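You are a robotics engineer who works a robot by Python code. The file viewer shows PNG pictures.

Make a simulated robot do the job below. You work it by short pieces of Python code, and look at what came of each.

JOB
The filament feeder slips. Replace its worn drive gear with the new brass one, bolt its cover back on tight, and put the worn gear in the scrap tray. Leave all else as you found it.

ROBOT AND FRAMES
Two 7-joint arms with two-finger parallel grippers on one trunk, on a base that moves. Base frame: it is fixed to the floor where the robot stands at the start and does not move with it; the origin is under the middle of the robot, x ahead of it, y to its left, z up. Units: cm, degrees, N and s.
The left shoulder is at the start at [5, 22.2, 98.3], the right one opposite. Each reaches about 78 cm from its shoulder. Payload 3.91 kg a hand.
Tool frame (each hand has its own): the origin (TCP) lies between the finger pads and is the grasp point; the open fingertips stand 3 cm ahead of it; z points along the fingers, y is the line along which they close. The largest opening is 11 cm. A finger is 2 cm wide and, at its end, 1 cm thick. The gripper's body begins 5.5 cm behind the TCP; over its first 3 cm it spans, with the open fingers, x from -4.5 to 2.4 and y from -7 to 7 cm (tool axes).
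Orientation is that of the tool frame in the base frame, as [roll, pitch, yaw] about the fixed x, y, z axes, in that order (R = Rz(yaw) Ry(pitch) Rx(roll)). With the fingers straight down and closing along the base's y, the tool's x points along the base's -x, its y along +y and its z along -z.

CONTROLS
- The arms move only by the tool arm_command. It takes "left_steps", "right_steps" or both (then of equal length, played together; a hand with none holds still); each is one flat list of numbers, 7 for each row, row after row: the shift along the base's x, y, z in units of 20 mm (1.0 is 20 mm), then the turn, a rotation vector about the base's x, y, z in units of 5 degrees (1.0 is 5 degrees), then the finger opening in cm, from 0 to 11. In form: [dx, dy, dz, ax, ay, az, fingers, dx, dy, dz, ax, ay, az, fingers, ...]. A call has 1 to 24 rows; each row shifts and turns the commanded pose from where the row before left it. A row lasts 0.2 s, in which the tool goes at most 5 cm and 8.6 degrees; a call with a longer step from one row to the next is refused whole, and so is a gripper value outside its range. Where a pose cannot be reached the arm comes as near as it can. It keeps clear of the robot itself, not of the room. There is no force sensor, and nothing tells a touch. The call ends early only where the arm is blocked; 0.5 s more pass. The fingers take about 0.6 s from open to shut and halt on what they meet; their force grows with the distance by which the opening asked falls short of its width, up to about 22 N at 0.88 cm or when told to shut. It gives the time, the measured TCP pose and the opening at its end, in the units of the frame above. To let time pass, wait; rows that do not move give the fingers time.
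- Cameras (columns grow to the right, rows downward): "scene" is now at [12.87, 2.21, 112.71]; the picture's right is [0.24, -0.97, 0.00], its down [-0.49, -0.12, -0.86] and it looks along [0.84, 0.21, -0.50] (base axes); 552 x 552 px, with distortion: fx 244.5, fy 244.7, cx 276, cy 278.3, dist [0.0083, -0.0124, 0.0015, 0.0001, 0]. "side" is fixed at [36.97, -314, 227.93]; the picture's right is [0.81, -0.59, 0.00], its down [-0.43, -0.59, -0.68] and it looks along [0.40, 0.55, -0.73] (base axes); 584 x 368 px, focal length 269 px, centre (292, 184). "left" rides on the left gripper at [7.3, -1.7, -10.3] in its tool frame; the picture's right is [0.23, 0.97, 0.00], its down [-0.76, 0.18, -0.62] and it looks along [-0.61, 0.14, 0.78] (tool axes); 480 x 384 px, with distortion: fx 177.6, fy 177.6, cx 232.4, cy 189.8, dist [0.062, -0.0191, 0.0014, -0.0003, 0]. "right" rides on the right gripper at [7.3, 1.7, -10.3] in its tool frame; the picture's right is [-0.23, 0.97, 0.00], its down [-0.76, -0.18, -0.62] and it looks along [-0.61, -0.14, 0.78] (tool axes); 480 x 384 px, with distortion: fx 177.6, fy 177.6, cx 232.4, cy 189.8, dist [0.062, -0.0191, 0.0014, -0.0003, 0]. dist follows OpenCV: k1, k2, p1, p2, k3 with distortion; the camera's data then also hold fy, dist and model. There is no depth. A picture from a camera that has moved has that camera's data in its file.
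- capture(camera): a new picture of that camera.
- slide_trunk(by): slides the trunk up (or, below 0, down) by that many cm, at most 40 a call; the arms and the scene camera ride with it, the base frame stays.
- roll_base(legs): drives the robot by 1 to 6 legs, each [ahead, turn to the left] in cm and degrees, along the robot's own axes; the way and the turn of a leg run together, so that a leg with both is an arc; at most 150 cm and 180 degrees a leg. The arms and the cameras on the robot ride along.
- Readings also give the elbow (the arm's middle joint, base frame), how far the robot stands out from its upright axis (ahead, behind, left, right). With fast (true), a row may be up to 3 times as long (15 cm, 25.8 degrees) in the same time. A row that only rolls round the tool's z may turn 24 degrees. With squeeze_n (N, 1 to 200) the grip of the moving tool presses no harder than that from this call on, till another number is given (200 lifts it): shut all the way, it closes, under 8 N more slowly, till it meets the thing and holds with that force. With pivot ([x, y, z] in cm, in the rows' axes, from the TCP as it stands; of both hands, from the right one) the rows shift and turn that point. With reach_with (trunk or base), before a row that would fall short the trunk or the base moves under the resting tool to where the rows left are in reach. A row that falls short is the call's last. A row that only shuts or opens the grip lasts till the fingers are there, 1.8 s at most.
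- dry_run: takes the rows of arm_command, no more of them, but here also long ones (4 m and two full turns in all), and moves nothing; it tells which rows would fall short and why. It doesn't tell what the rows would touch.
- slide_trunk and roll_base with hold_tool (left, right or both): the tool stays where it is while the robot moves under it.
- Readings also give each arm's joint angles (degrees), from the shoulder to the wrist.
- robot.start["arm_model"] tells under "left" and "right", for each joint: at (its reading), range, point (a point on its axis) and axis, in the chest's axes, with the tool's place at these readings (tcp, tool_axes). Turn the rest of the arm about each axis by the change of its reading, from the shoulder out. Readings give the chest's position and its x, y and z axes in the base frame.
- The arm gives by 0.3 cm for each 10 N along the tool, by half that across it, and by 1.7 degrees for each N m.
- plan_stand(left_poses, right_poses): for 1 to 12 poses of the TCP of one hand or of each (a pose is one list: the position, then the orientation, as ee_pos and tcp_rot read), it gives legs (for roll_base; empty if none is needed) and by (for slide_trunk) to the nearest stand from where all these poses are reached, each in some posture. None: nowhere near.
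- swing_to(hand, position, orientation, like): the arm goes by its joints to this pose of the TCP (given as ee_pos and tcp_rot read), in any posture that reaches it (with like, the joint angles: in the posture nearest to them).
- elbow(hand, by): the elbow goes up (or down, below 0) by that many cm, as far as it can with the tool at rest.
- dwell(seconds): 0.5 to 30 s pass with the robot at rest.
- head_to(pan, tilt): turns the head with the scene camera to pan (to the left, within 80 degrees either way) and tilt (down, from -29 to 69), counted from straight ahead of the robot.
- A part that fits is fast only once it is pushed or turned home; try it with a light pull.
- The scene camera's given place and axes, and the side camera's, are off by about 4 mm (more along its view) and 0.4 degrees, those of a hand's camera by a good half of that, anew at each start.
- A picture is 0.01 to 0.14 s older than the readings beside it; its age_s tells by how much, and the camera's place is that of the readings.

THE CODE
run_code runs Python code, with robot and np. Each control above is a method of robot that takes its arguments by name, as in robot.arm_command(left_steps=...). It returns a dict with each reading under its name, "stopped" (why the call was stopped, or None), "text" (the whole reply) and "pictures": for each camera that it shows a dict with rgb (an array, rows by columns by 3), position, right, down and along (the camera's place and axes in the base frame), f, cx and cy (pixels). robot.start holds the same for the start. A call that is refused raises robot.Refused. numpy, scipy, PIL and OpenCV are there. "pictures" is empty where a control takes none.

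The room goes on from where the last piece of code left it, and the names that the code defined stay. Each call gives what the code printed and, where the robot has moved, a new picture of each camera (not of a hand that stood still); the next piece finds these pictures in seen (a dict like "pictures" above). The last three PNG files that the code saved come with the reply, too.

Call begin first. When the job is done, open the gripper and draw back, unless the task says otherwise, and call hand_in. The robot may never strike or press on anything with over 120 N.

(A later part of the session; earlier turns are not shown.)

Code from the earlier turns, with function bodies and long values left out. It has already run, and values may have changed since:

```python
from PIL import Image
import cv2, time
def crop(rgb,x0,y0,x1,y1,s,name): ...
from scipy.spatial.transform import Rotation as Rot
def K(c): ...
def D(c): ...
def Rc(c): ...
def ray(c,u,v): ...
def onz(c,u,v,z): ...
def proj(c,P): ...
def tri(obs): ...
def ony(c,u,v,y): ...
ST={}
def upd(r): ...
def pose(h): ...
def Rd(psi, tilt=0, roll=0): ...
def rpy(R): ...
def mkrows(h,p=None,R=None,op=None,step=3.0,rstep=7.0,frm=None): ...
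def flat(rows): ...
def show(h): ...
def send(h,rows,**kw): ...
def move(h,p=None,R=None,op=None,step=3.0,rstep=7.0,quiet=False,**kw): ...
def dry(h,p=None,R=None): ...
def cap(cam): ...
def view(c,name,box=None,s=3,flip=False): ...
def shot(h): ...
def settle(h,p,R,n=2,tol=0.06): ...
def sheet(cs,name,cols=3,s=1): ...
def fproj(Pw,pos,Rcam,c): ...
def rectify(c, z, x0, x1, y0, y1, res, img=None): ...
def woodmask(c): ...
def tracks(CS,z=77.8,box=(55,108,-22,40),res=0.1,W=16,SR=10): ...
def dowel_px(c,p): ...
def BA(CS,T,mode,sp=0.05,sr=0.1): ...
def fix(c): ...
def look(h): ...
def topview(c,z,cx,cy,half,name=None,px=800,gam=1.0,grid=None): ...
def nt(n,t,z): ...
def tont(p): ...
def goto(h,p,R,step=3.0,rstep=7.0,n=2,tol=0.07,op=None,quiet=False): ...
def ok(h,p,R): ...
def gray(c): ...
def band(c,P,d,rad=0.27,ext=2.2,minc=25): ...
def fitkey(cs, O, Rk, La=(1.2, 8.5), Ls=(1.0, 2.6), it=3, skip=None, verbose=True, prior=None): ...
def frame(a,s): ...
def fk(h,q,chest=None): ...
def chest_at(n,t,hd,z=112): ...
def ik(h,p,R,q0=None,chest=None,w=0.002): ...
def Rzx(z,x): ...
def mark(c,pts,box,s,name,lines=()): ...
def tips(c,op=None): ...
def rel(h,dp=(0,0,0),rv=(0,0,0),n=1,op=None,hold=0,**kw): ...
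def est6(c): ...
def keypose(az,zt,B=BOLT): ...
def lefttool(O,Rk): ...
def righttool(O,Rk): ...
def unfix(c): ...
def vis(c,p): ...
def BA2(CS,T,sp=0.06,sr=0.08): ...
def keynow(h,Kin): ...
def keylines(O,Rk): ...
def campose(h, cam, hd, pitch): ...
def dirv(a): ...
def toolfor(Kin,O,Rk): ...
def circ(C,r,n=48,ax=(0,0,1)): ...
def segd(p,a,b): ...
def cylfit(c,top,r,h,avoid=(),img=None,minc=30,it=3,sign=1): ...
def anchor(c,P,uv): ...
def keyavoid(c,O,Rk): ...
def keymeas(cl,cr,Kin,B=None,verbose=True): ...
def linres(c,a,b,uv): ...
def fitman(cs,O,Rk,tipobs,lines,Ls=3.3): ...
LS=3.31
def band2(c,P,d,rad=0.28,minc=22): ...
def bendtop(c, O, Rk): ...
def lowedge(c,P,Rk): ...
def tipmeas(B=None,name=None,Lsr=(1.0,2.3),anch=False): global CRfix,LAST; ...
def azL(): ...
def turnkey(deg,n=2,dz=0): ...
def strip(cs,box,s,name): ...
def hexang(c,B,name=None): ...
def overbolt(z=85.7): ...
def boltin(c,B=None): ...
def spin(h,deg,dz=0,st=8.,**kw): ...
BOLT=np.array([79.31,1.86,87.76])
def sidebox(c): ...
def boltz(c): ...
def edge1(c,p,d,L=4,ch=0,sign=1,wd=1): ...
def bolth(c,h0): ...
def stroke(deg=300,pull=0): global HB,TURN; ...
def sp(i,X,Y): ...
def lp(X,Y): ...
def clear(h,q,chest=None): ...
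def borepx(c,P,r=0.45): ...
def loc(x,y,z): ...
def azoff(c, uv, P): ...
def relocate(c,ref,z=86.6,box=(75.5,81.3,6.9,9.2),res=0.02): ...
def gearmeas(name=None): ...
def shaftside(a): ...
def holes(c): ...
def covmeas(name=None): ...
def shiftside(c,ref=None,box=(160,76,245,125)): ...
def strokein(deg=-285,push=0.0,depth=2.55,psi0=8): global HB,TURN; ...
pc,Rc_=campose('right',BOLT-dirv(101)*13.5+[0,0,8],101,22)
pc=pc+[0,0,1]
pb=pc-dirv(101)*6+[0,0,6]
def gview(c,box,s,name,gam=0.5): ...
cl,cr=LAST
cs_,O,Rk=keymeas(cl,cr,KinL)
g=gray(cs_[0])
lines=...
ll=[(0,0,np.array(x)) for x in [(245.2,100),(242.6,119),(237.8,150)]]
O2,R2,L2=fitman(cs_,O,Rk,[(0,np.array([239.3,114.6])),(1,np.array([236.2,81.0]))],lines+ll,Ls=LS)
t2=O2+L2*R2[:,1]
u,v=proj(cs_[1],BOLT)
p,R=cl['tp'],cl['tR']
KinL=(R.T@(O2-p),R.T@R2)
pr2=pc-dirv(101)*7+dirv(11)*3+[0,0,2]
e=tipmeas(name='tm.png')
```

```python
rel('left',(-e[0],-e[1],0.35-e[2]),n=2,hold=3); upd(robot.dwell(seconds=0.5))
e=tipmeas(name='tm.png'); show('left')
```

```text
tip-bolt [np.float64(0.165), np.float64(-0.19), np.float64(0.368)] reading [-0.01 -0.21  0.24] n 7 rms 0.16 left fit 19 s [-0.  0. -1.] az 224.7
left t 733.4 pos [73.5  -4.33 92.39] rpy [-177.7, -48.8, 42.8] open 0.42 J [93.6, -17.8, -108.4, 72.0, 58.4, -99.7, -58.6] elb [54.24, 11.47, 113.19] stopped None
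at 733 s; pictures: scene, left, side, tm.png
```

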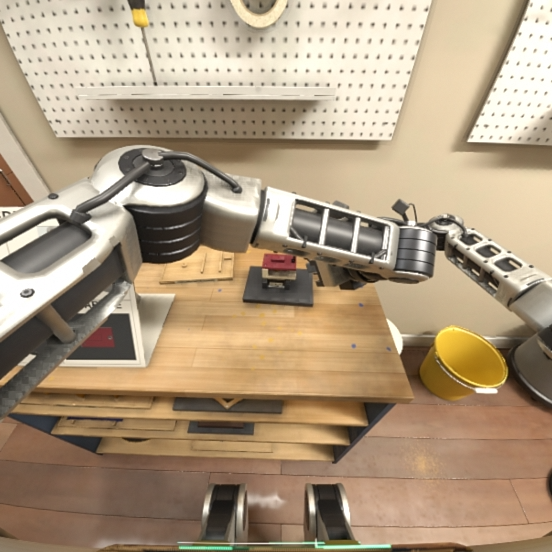

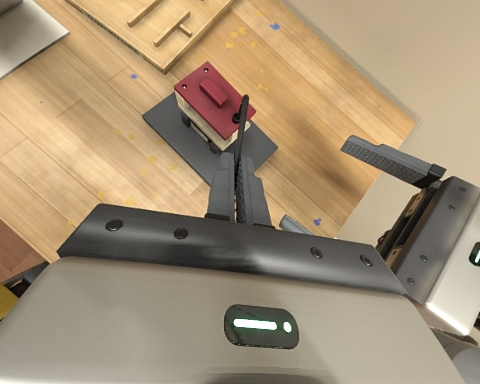

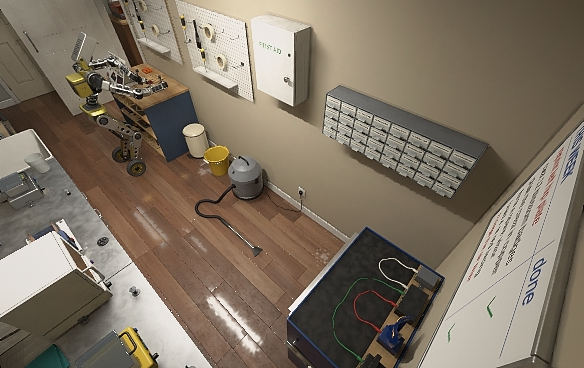

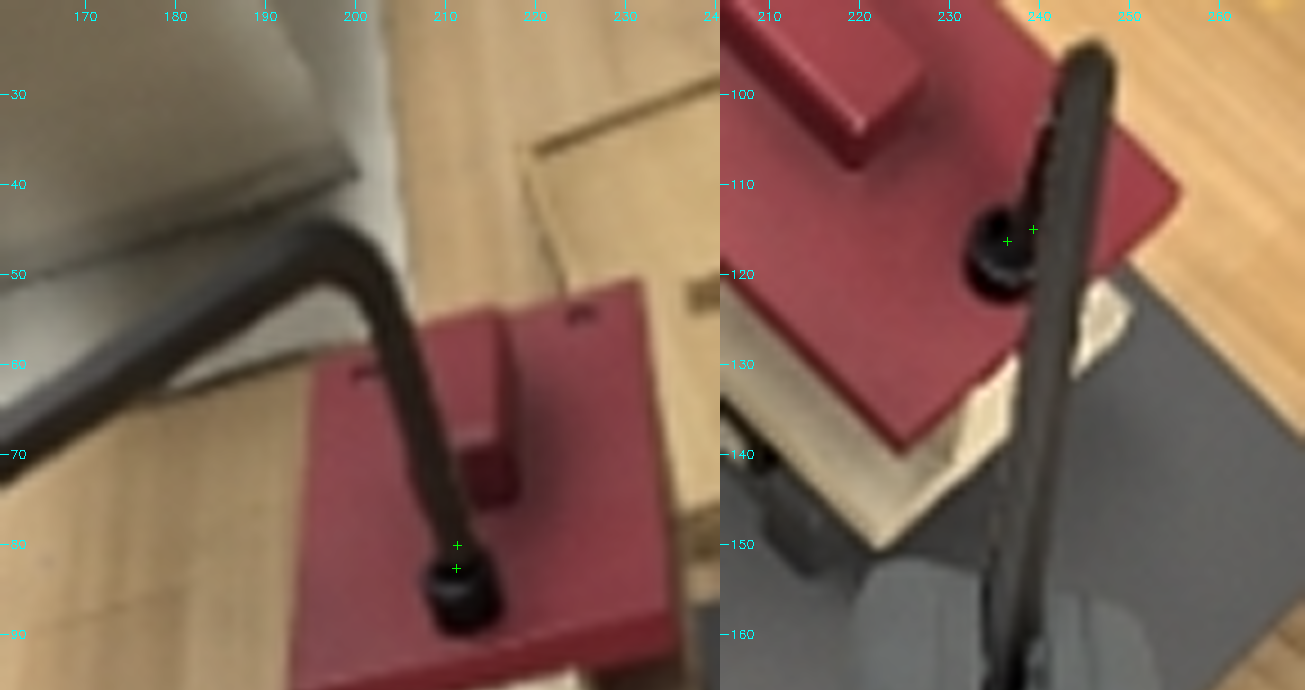

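```python
for i in range(3):
    if np.hypot(e[0],e[1])<0.06: break
    rel('left',(-e[0]*.85,-e[1]*.85,(0.3-e[2])*.7),n=1,hold=3); upd(robot.dwell(seconds=0.5))
    e=tipmeas(name='tm.png'); show('left')
```

```text
tip-bolt [np.float64(-0.055), np.float64(-0.023), np.float64(0.313)] reading [-0.29  0.06  0.21] n 7 rms 0.23 left fit 6 s [-0.  0. -1.] az 224.7
left t 734.8 pos [73.22 -4.06 92.36] rpy [-177.7, -48.8, 42.8] open 0.42 J [93.6, -17.5, -108.3, 72.8, 58.4, -100.0, -58.1] elb [54.46, 11.85, 113.2] stopped None
at 735 s; pictures: scene, side, tm.png
```

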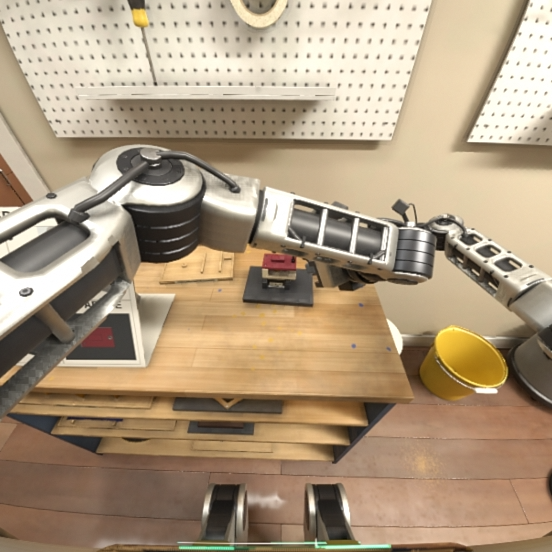

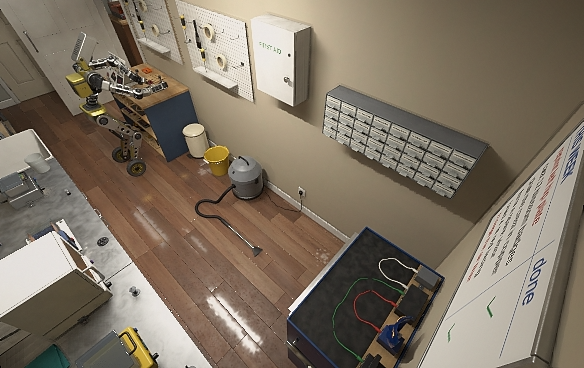

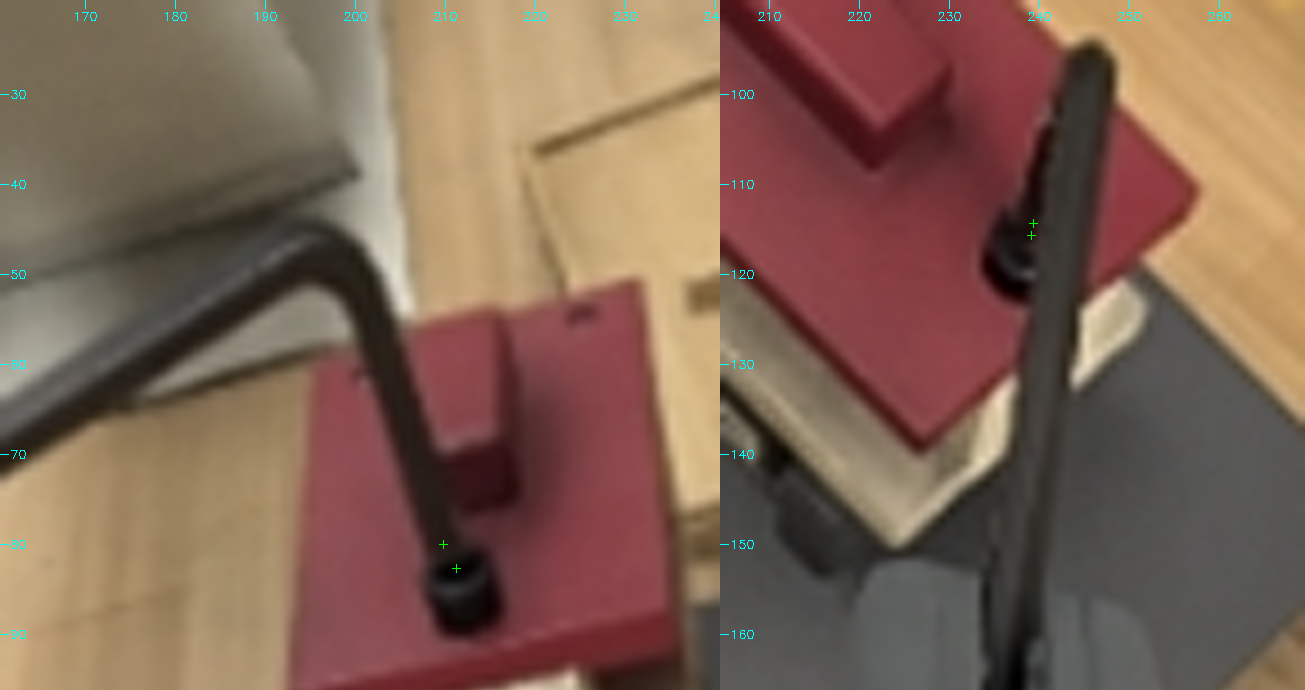

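```python
rel('left',(0.02,0.02,-0.62),n=3,hold=3); upd(robot.dwell(seconds=0.5))
e=tipmeas(name='tm.png',Lsr=(1.0,2.2)); show('left')
```

```text
tip-bolt [np.float64(-0.03), np.float64(0.043), np.float64(-0.301)] reading [-0.28  0.08 -0.38] n 7 rms 0.13 left fit None s [ 0.    0.01 -1.  ] az 224.7
left t 736.6 pos [73.21 -4.06 91.72] rpy [-177.7, -49.1, 42.8] open 0.42 J [92.9, -17.7, -109.0, 72.4, 57.8, -99.6, -57.8] elb [54.53, 11.7, 112.83] stopped None
at 737 s; pictures: scene, left, side, tm.png
```

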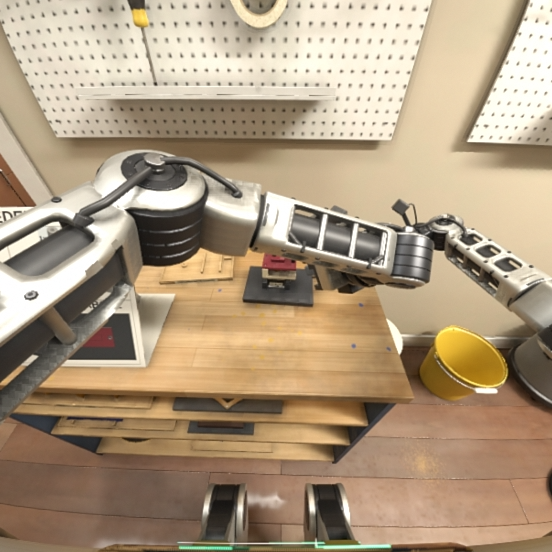

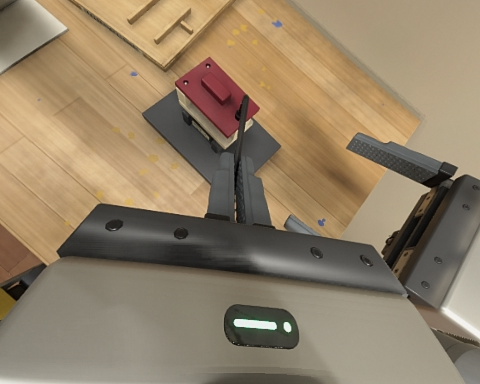

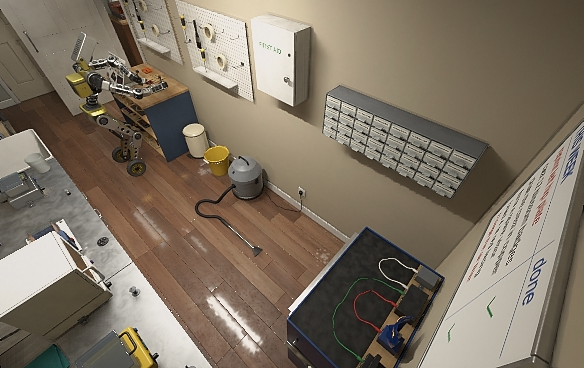

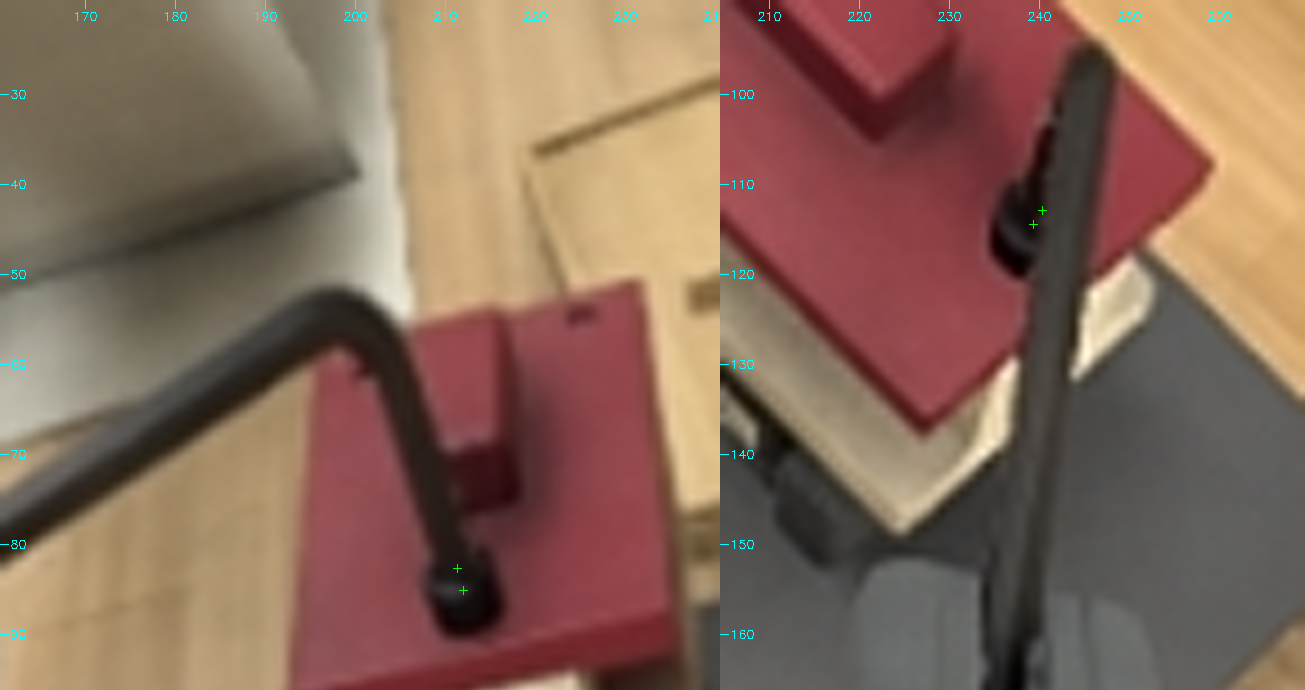

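```python
TS=[]; az0=azL(); cmd=0
def bendpx(c):
    g=gray(c); out=[]
    for v_ in (100,135):
        pr=g[v_-1:v_+2,228:258].mean(0); out.append(pr)
    return out
def tstep(d,dz=0):
    global cmd
    p,R=pose('left'); tipv=R@(KinL[0]+LS*KinL[1][:,1])
    rel('left',(0,0,dz),(0,0,d),n=2,hold=3,pivot=list(tipv)); cmd+=d
    p,R=pose('left'); tip=p+R@(KinL[0]+LS*KinL[1][:,1])
    a,b=look('left'),look('right'); TS.append((cmd,azL(),a,b))
    print('cmd az %.1f meas %.1f lag %.2f'%(az0+cmd,azL(),azL()-az0-cmd),'tip',(tip-BOLT).round(2),'s',(R@KinL[1][:,1]).round(3),'open',ST['left_opening'],ST['stopped'])
def tsheet(idx,name='a.png'):
    u,v=proj(TS[idx[-1]][3],BOLT).astype(int)
    top=np.hstack([cv2.resize(TS[i][2]['rgb'][85:175,220:265],None,fx=6,fy=6,interpolation=cv2.INTER_CUBIC) for i in idx])
    for k in range(len(idx)):
        for uv in [(239.3,114.7),(245.6,94.2),(237.8,150)]: cv2.drawMarker(top,(int((uv[0]-220+.5)*6)+270*k,int((uv[1]-85+.5)*6)),(0,255,0),cv2.MARKER_CROSS,9,1)
    bot=np.hstack([cv2.resize(TS[i][3]['rgb'][max(v-48,0):max(v-48,0)+66,u-38:u+16],None,fx=5,fy=5,interpolation=cv2.INTER_CUBIC) for i in idx])
    Image.fromarray(np.vstack([top,bot])).save(name)
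for i in range(5): tstep(-4)
tsheet(range(5))
```

```text
cmd az 220.7 meas 220.6 lag -0.13 tip [-0.16 -0.05 -0.59] s [ 0.01  0.   -1.  ] open 0.42 None
cmd az 216.7 meas 216.6 lag -0.05 tip [-0.22 -0.02 -0.52] s [ 0.  0. -1.] open 0.43 None
cmd az 212.7 meas 212.5 lag -0.20 tip [-0.19 -0.03 -0.52] s [ 0.01  0.   -1.  ] open 0.43 None
cmd az 208.7 meas 208.8 lag 0.15 tip [-0.17 -0.03 -0.71] s [ 0.  0. -1.] open 0.43 None
cmd az 204.7 meas 204.5 lag -0.18 tip [-0.18  0.11 -0.55] s [-0. -0. -1.] open 0.43 None
at 742 s; pictures: scene, left, side, a.png
```

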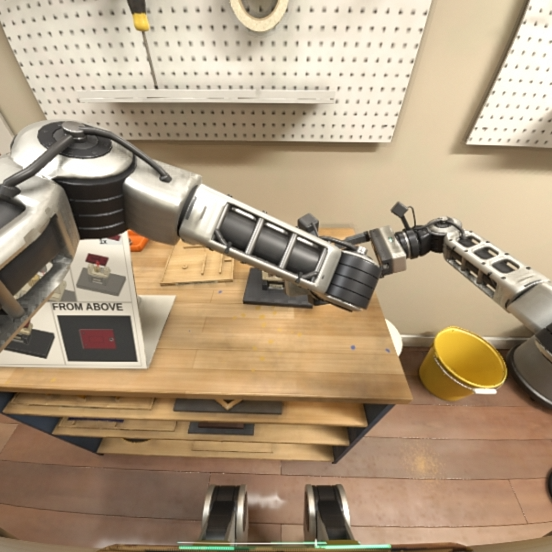

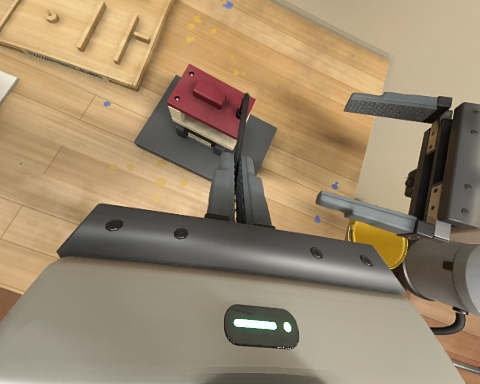

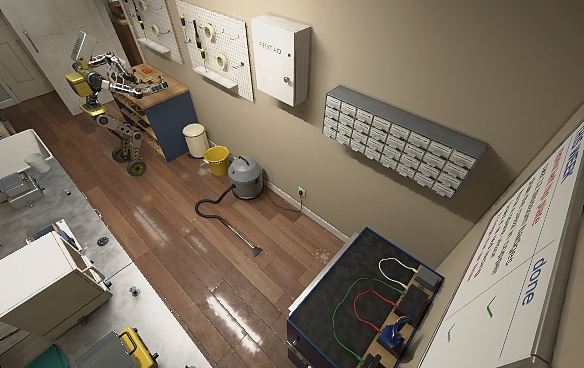

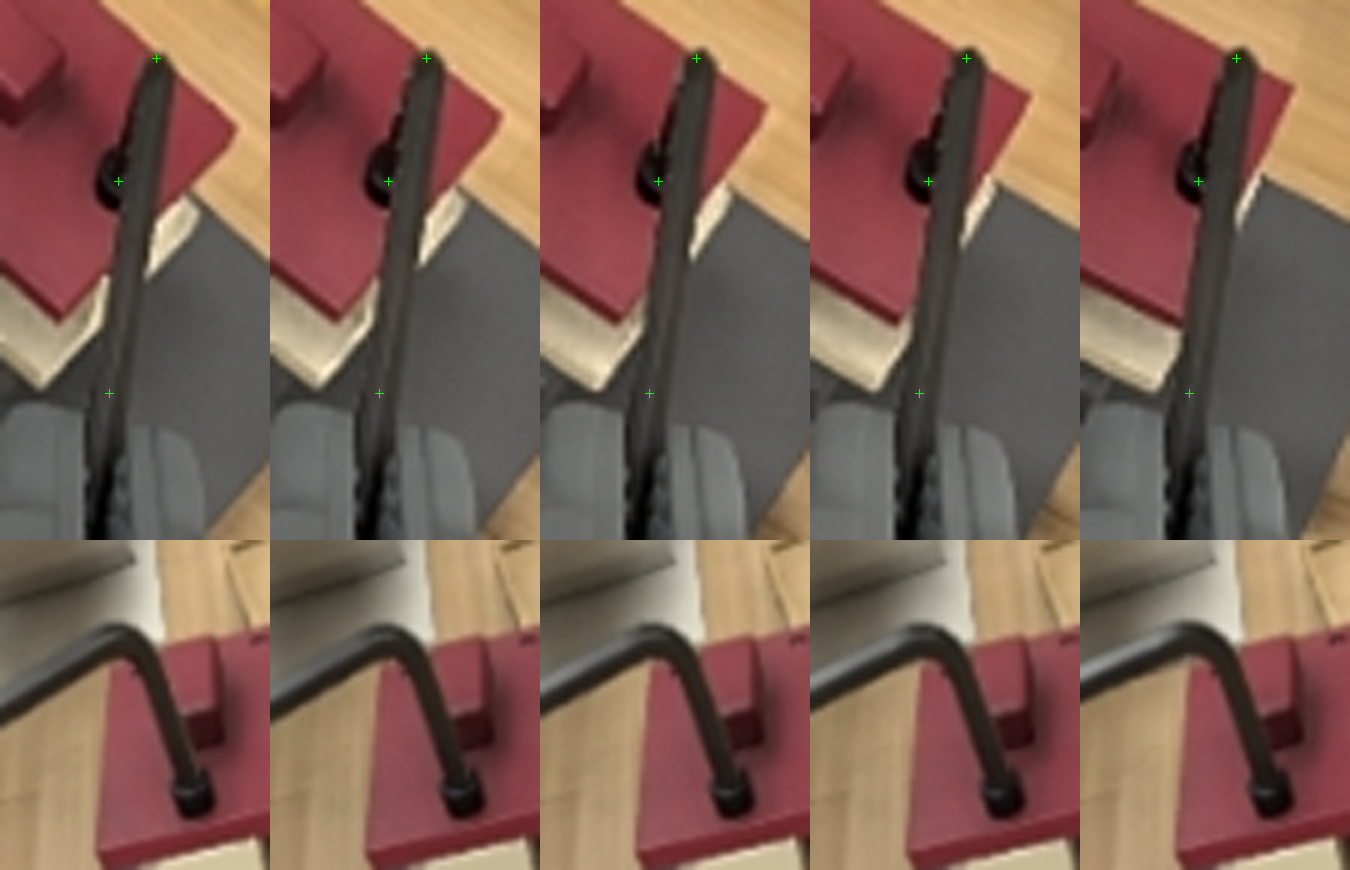

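```python
for i in range(5): tstep(-4)
tsheet(range(5,10))
```

```text
cmd az 200.7 meas 200.8 lag 0.08 tip [-0.15 -0.05 -0.57] s [-0.  0. -1.] open 0.43 None
cmd az 196.7 meas 196.9 lag 0.22 tip [-0.11  0.16 -0.65] s [ 0. -0. -1.] open 0.43 None
cmd az 192.7 meas 192.5 lag -0.15 tip [-0.11  0.17 -0.75] s [-0.  0. -1.] open 0.43 None
cmd az 188.7 meas 188.5 lag -0.15 tip [-0.11  0.21 -0.52] s [ 0. -0. -1.] open 0.43 None
cmd az 184.7 meas 184.7 lag 0.05 tip [-0.03  0.21 -0.6 ] s [-0.  0. -1.] open 0.43 None
at 748 s; pictures: scene, left, side, a.png
```

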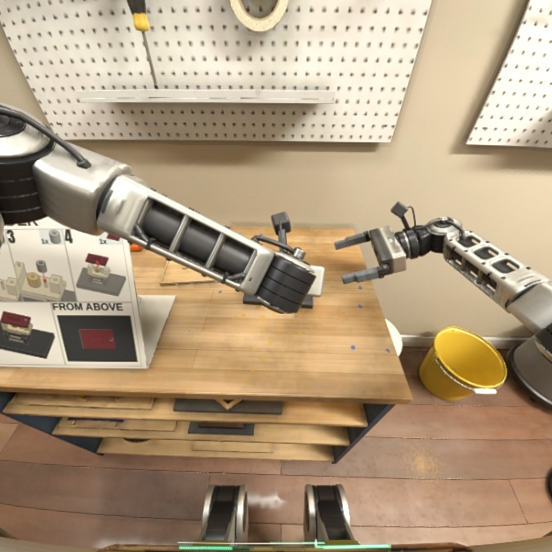

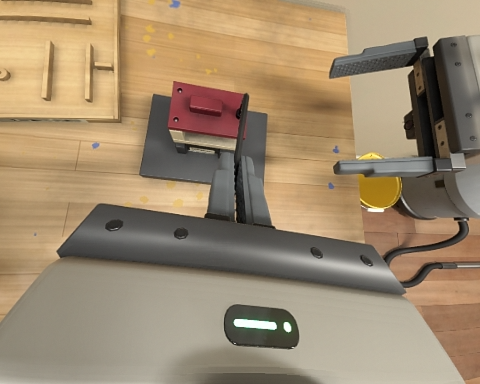

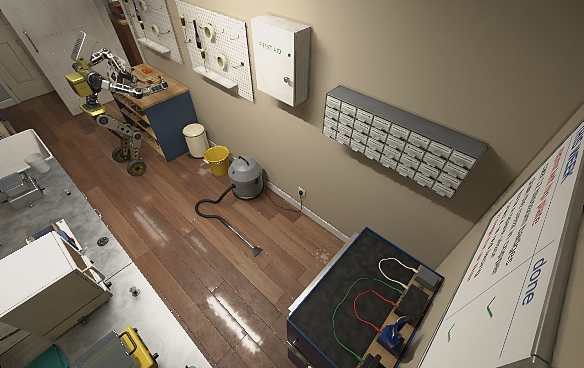

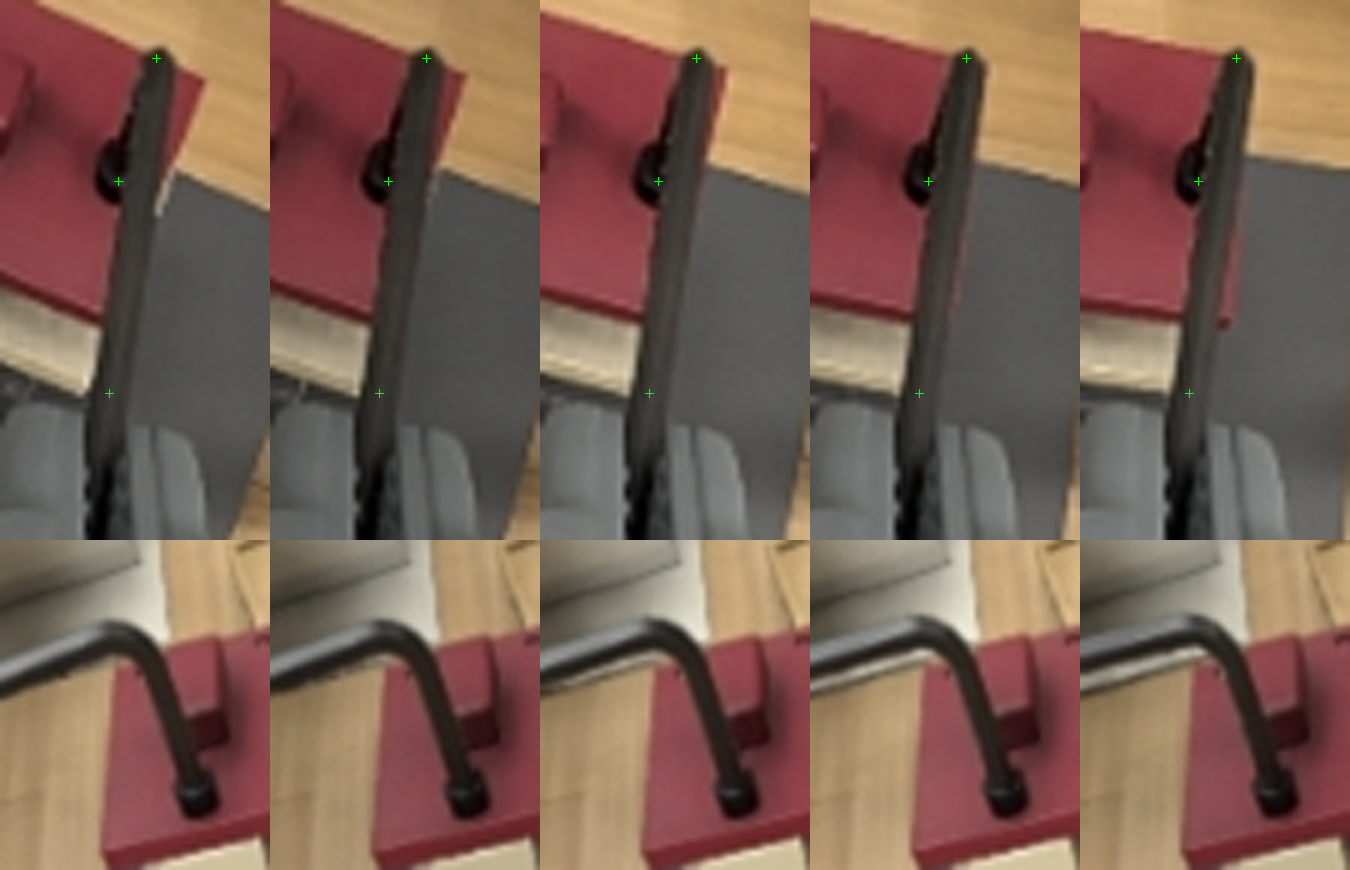

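```python
for i in range(5):
    tstep(-3)
    if TS[-1][1]-az0-cmd>0.7: break
tsheet(range(len(TS)-5,len(TS))); show('left')
```

```text
cmd az 181.7 meas 181.3 lag -0.35 tip [-0.05  0.08 -0.55] s [-0. -0. -1.] open 0.43 None
cmd az 178.7 meas 178.6 lag -0.08 tip [-0.14  0.16 -0.57] s [ 0.  0. -1.] open 0.43 None
cmd az 175.7 meas 175.7 lag -0.03 tip [-0.14  0.11 -0.48] s [-0.  0. -1.] open 0.43 None
cmd az 172.7 meas 172.8 lag 0.10 tip [-0.11  0.09 -0.55] s [ 0.01 -0.   -1.  ] open 0.43 None
cmd az 169.7 meas 170.0 lag 0.30 tip [-0.1   0.16 -0.63] s [ 0.01 -0.   -1.  ] open 0.43 None
left t 753.1 pos [70.96  3.32 91.47] rpy [-178.1, -49.1, -11.6] open 0.43 J [102.6, 18.7, -120.6, 115.5, 32.4, -58.3, -79.1] elb [50.49, 30.01, 117.78] stopped None
at 753 s; pictures: scene, left, side, a.png
```

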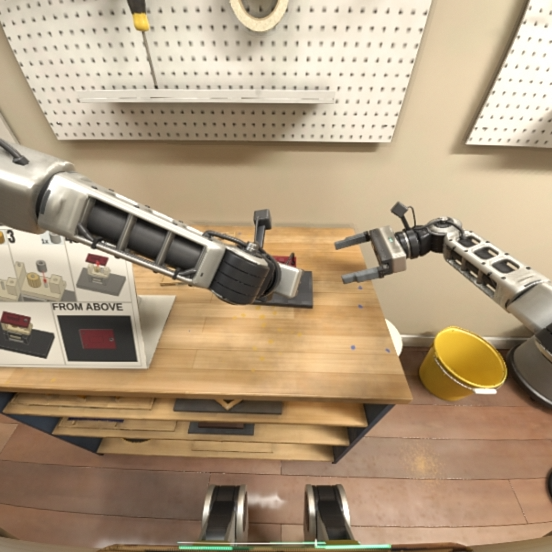

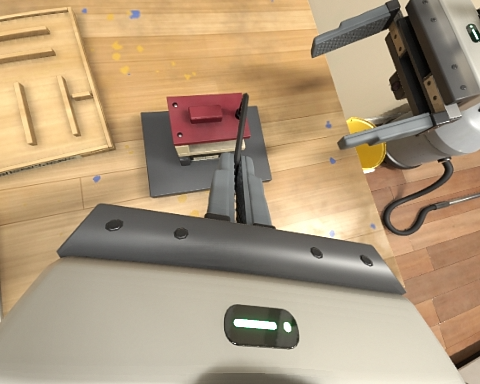

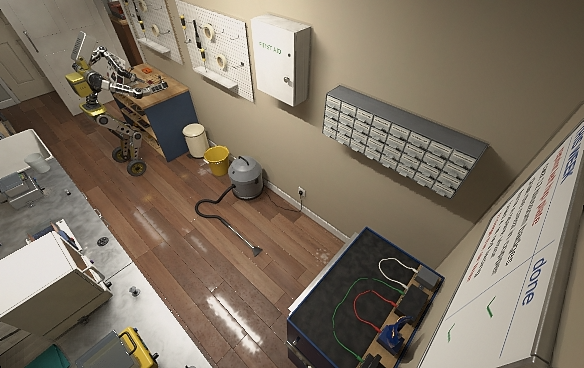

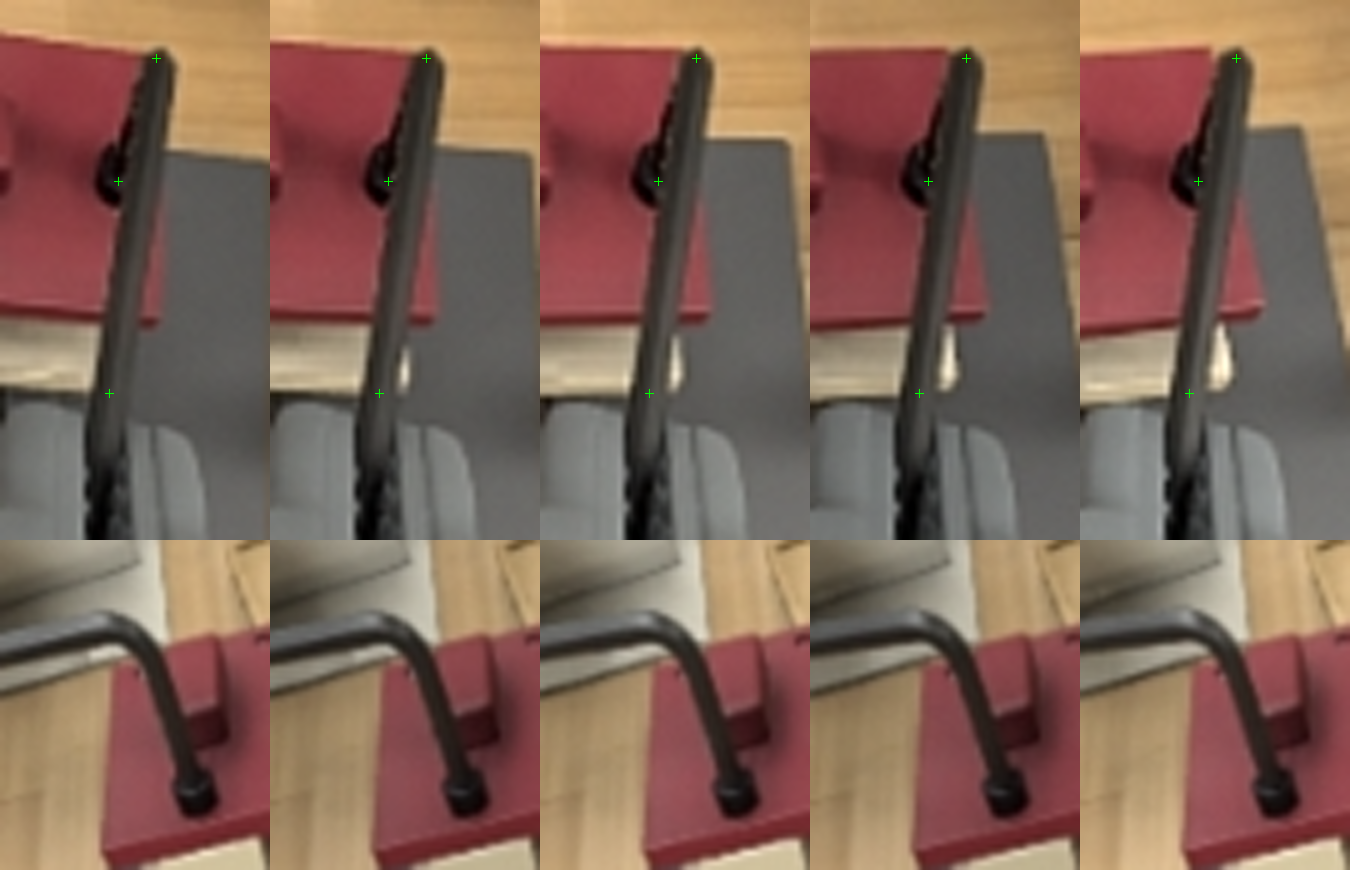

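```python
for az in (160,150,140):
    pl,Rl=toolfor(KinL,*keypose(az,BOLT[2]-0.55,BOLT)); print(az,tont(pl),ok('left',pl,Rl))
print(clear('left',ST['left_joint angles']))
for i in range(4):
    tstep(-3)
    if TS[-1][1]-az0-cmd>0.7: break
tsheet(range(len(TS)-5,len(TS))); show('left'); print(clear('left',ST['left_joint angles']))
```

```text
160 [70.9  -9.77 91.59] True
150 [71.74 -8.59 91.59] True
140 [72.78 -7.57 91.59] True
[np.float64(20.9), np.float64(18.4), np.float64(23.6)]
cmd az 166.7 meas 167.1 lag 0.38 tip [-0.11  0.09 -0.51] s [ 0.  0. -1.] open 0.43 None
cmd az 163.7 meas 164.1 lag 0.40 tip [-0.    0.1  -0.65] s [ 0.  0. -1.] open 0.43 None
cmd az 160.7 meas 161.3 lag 0.60 tip [-0.14  0.11 -0.62] s [ 0.  0. -1.] open 0.43 None
cmd az 157.7 meas 158.3 lag 0.58 tip [ 0.05  0.16 -0.48] s [ 0.01  0.   -1.  ] open 0.43 None
left t 757.5 pos [71.53  4.95 91.62] rpy [-177.6, -49.1, -23.7] open 0.43 J [104.7, 25.4, -124.2, 115.4, 29.4, -43.0, -88.7] elb [48.61, 32.92, 118.7] stopped None
[np.float64(22.4), np.float64(16.9), np.float64(19.9)]
at 758 s; pictures: scene, left, side, a.png
```

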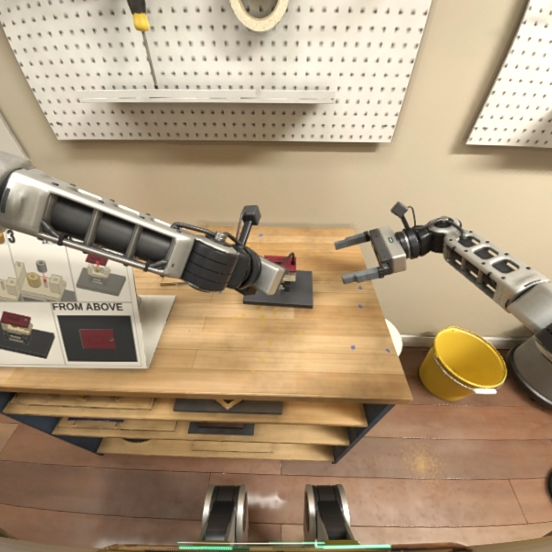

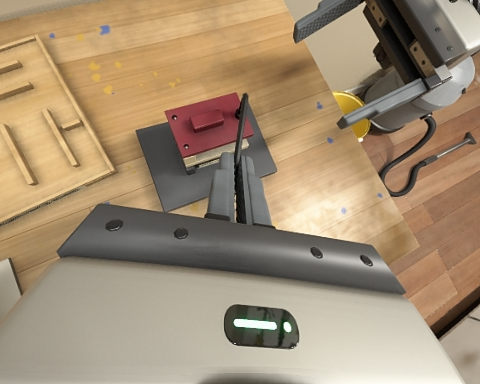

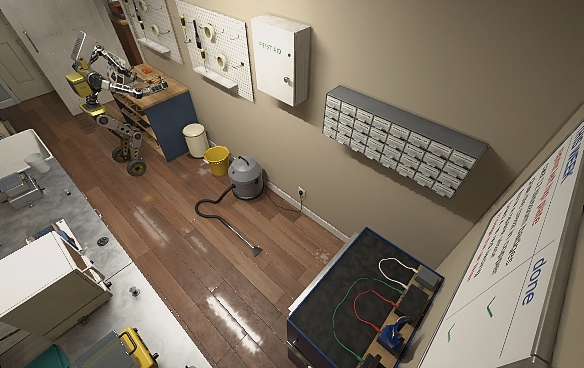

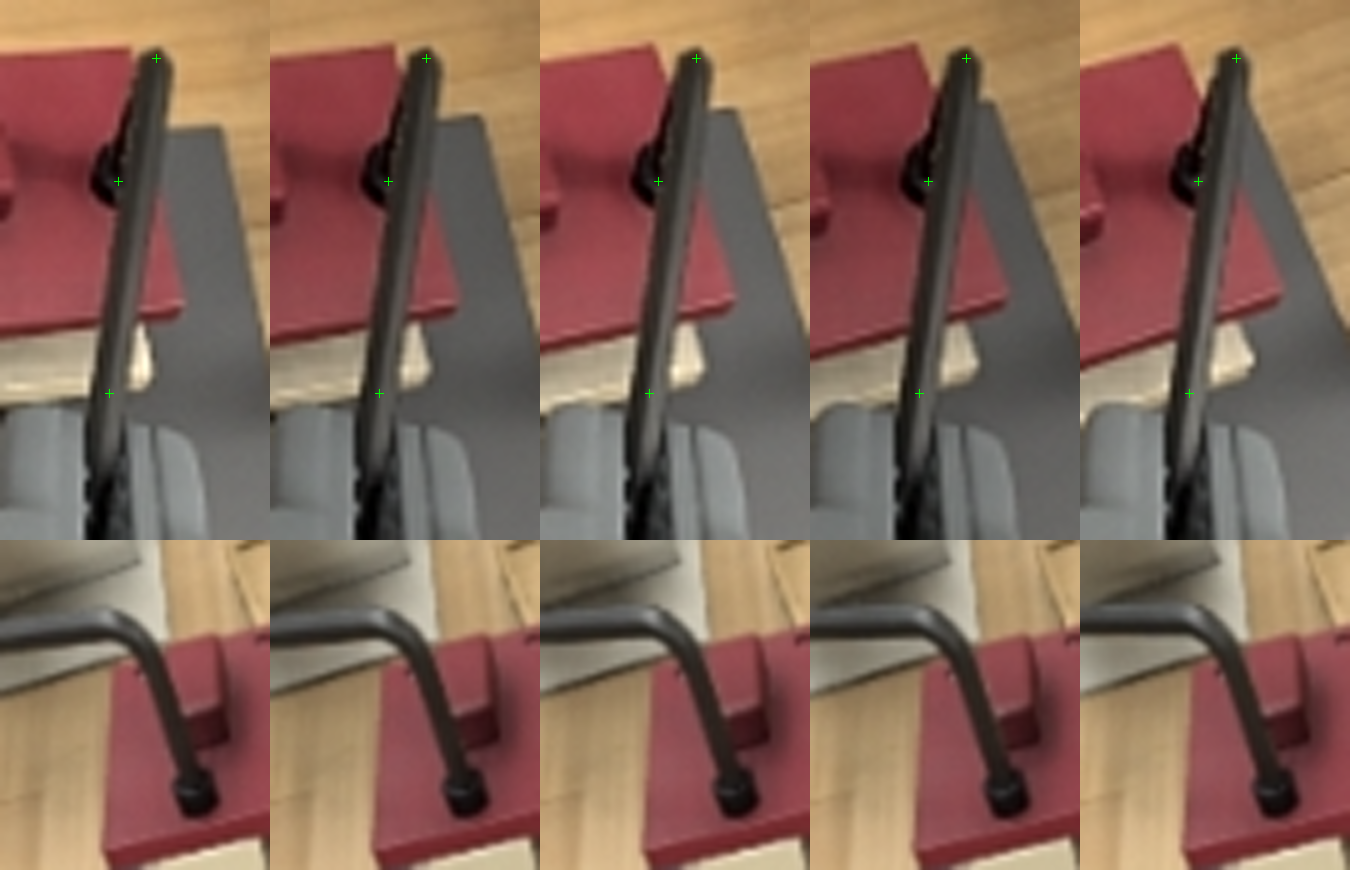

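```python
for i in range(2): tstep(2.5)
tsheet(range(len(TS)-4,len(TS)))
rel('left',(0,0,1.0),n=4,hold=2); rel('left',(0,0,0.8),n=1,hold=2); upd(robot.dwell(seconds=0.5))
print(azL(), az0+cmd)
e=tipmeas(name='tm.png'); show('left')
```

```text
cmd az 160.2 meas 160.3 lag 0.08 tip [-0.17  0.23 -0.75] s [ 0.01  0.   -1.  ] open 0.43 None
cmd az 162.7 meas 162.5 lag -0.18 tip [-0.1   0.02 -0.58] s [ 0.01 -0.   -1.  ] open 0.43 None
162.63435630026467 162.68484616899585
tip-bolt [np.float64(-0.173), np.float64(-0.014), np.float64(1.397)] reading [-0.3   0.01  1.02] n 7 rms 0.42 left fit 15 s [ 0.01 -0.   -1.  ] az 162.6
left t 762.2 pos [70.99  4.21 93.12] rpy [-177.9, -49.1, -19.1] open 0.43 J [106.5, 23.7, -122.1, 117.0, 33.4, -48.7, -86.3] elb [48.54, 32.4, 119.52] stopped None
at 762 s; pictures: scene, left, side, a.png, tm.png
```

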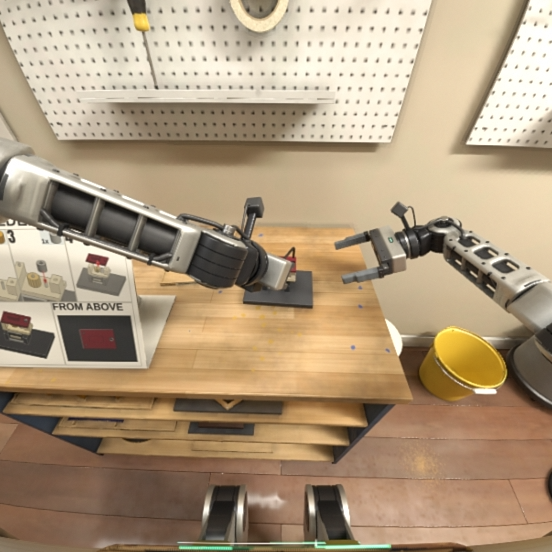

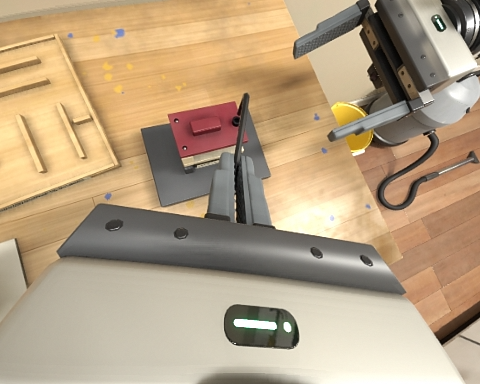

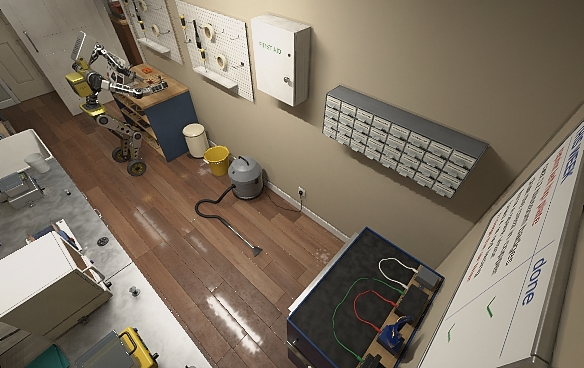

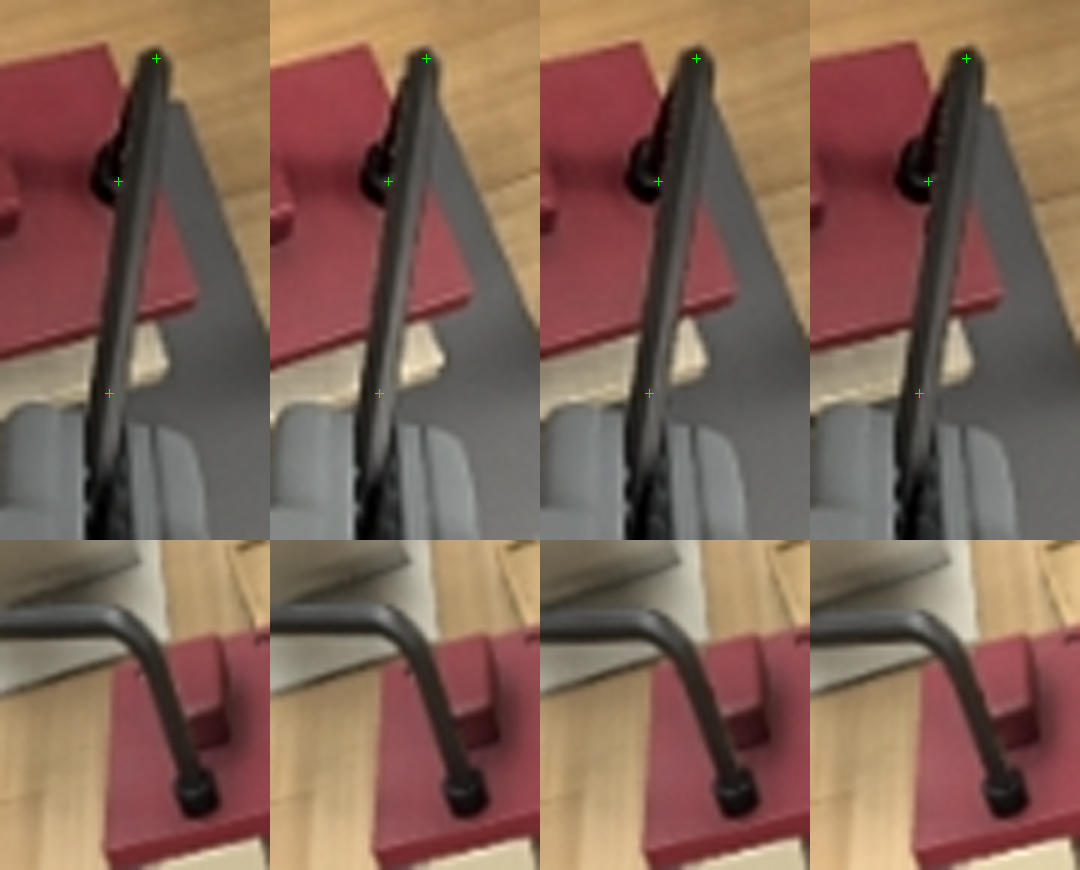

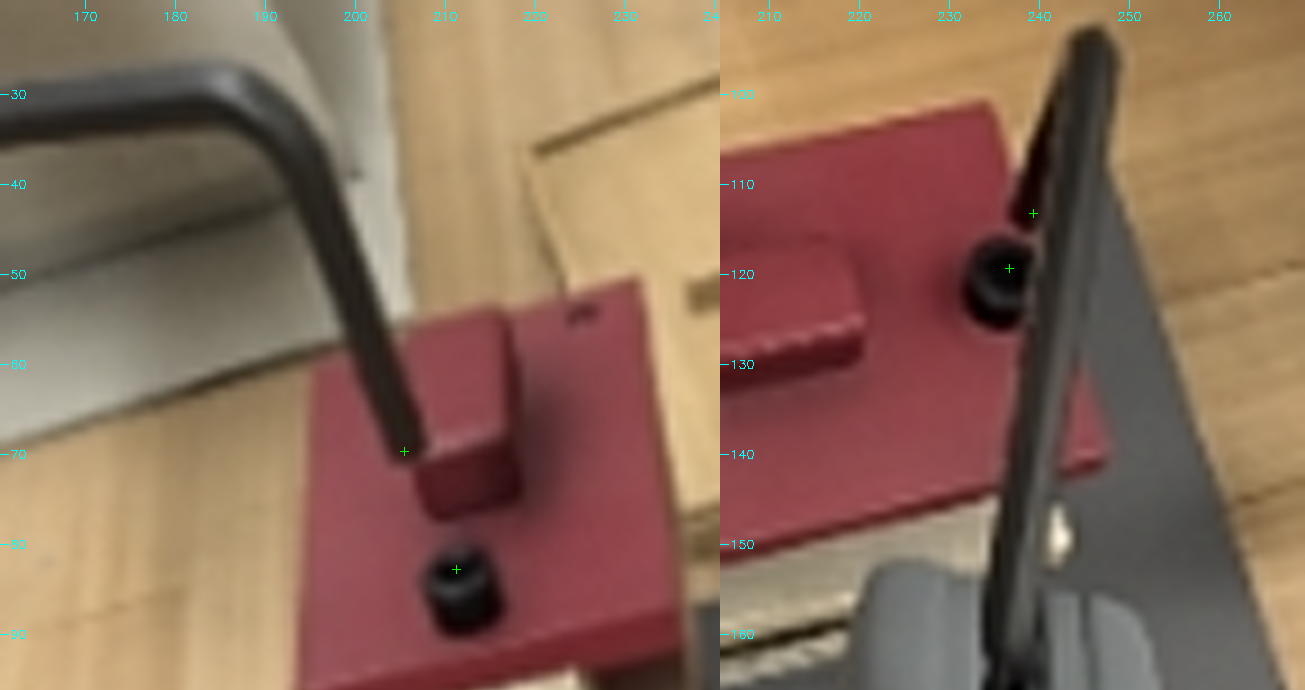

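```python
rel('left',(0,0,4),n=2)
pl,Rl=toolfor(KinL,*keypose(175,95,nt(71,0,0))); print(ok('left',pl,Rl)); goto('left',pl,Rl,n=0)
goto('right',pb+[0,0,4],Rc_,n=0,op=11)
goto('right',[72.4,-8,99],Rd(-165),n=0,op=11)
c=overbolt(); print(hexang(c,BOLT,'a.png'))
```

```text
True
left t 764.6 pos [61.32 14.94 99.29] rpy [-178.4, -48.4, -6.3] open 0.43 J [122.2, 49.2, -126.6, 143.2, 39.9, -59.9, -86.5] elb [37.92, 40.69, 122.96] stopped None
   nt [63.07  2.41 99.29] elbow nt [ 45.27  32.31 122.96] err [ 0.06  0.22 -0.09]
right t 765.7 pos [ 80.13 -10.98  96.11] rpy [179.8, -67.8, 100.9] open 11.02 J [56.5, 44.8, -50.7, 73.9, -52.1, 72.4, -75.2] elb [57.99, -42.11, 101.08] stopped None
   nt [ 76.33 -26.73  96.11] elbow nt [ 48.43 -52.83 101.08] err [ 0.05 -0.1  -0.07]
right t 769.3 pos [72.25 -8.02 99.05] rpy [-179.6, -0.4, 14.8] open 11.02 J [91.0, 32.2, -80.2, 95.6, -88.2, 99.7, 61.9] elb [63.69, -35.28, 112.89] stopped None
   nt [ 69.2  -22.26  99.05] elbow nt [ 55.38 -47.27 112.89] err [-0.15 -0.02  0.05]
right t 770.5 pos [72.53  1.66 94.91] rpy [179.8, 0.0, 15.4] open 11.02 J [88.1, 14.1, -83.9, 79.4, -92.9, 95.4, 62.8] elb [64.85, -25.95, 111.65] stopped None
   nt [ 71.4  -12.83  94.91] elbow nt [ 58.37 -38.36 111.65] err [ 0.13 -0.04 -0.09]
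right t 771.9 pos [72.4   1.76 85.91] rpy [-179.7, 0.0, 14.8] open 11.02 J [79.7, 14.2, -88.8, 78.6, -99.4, 86.4, 62.8] elb [64.27, -25.92, 106.93] stopped None
   nt [ 71.3  -12.71  85.91] elbow nt [ 57.81 -38.21 106.93] err [0.   0.06 0.21]
(np.float64(45.05717982676958), np.float64(2.498832410380917), array([79.39,  1.82]))
at 772 s; pictures: scene, right, left, side, a.png
```

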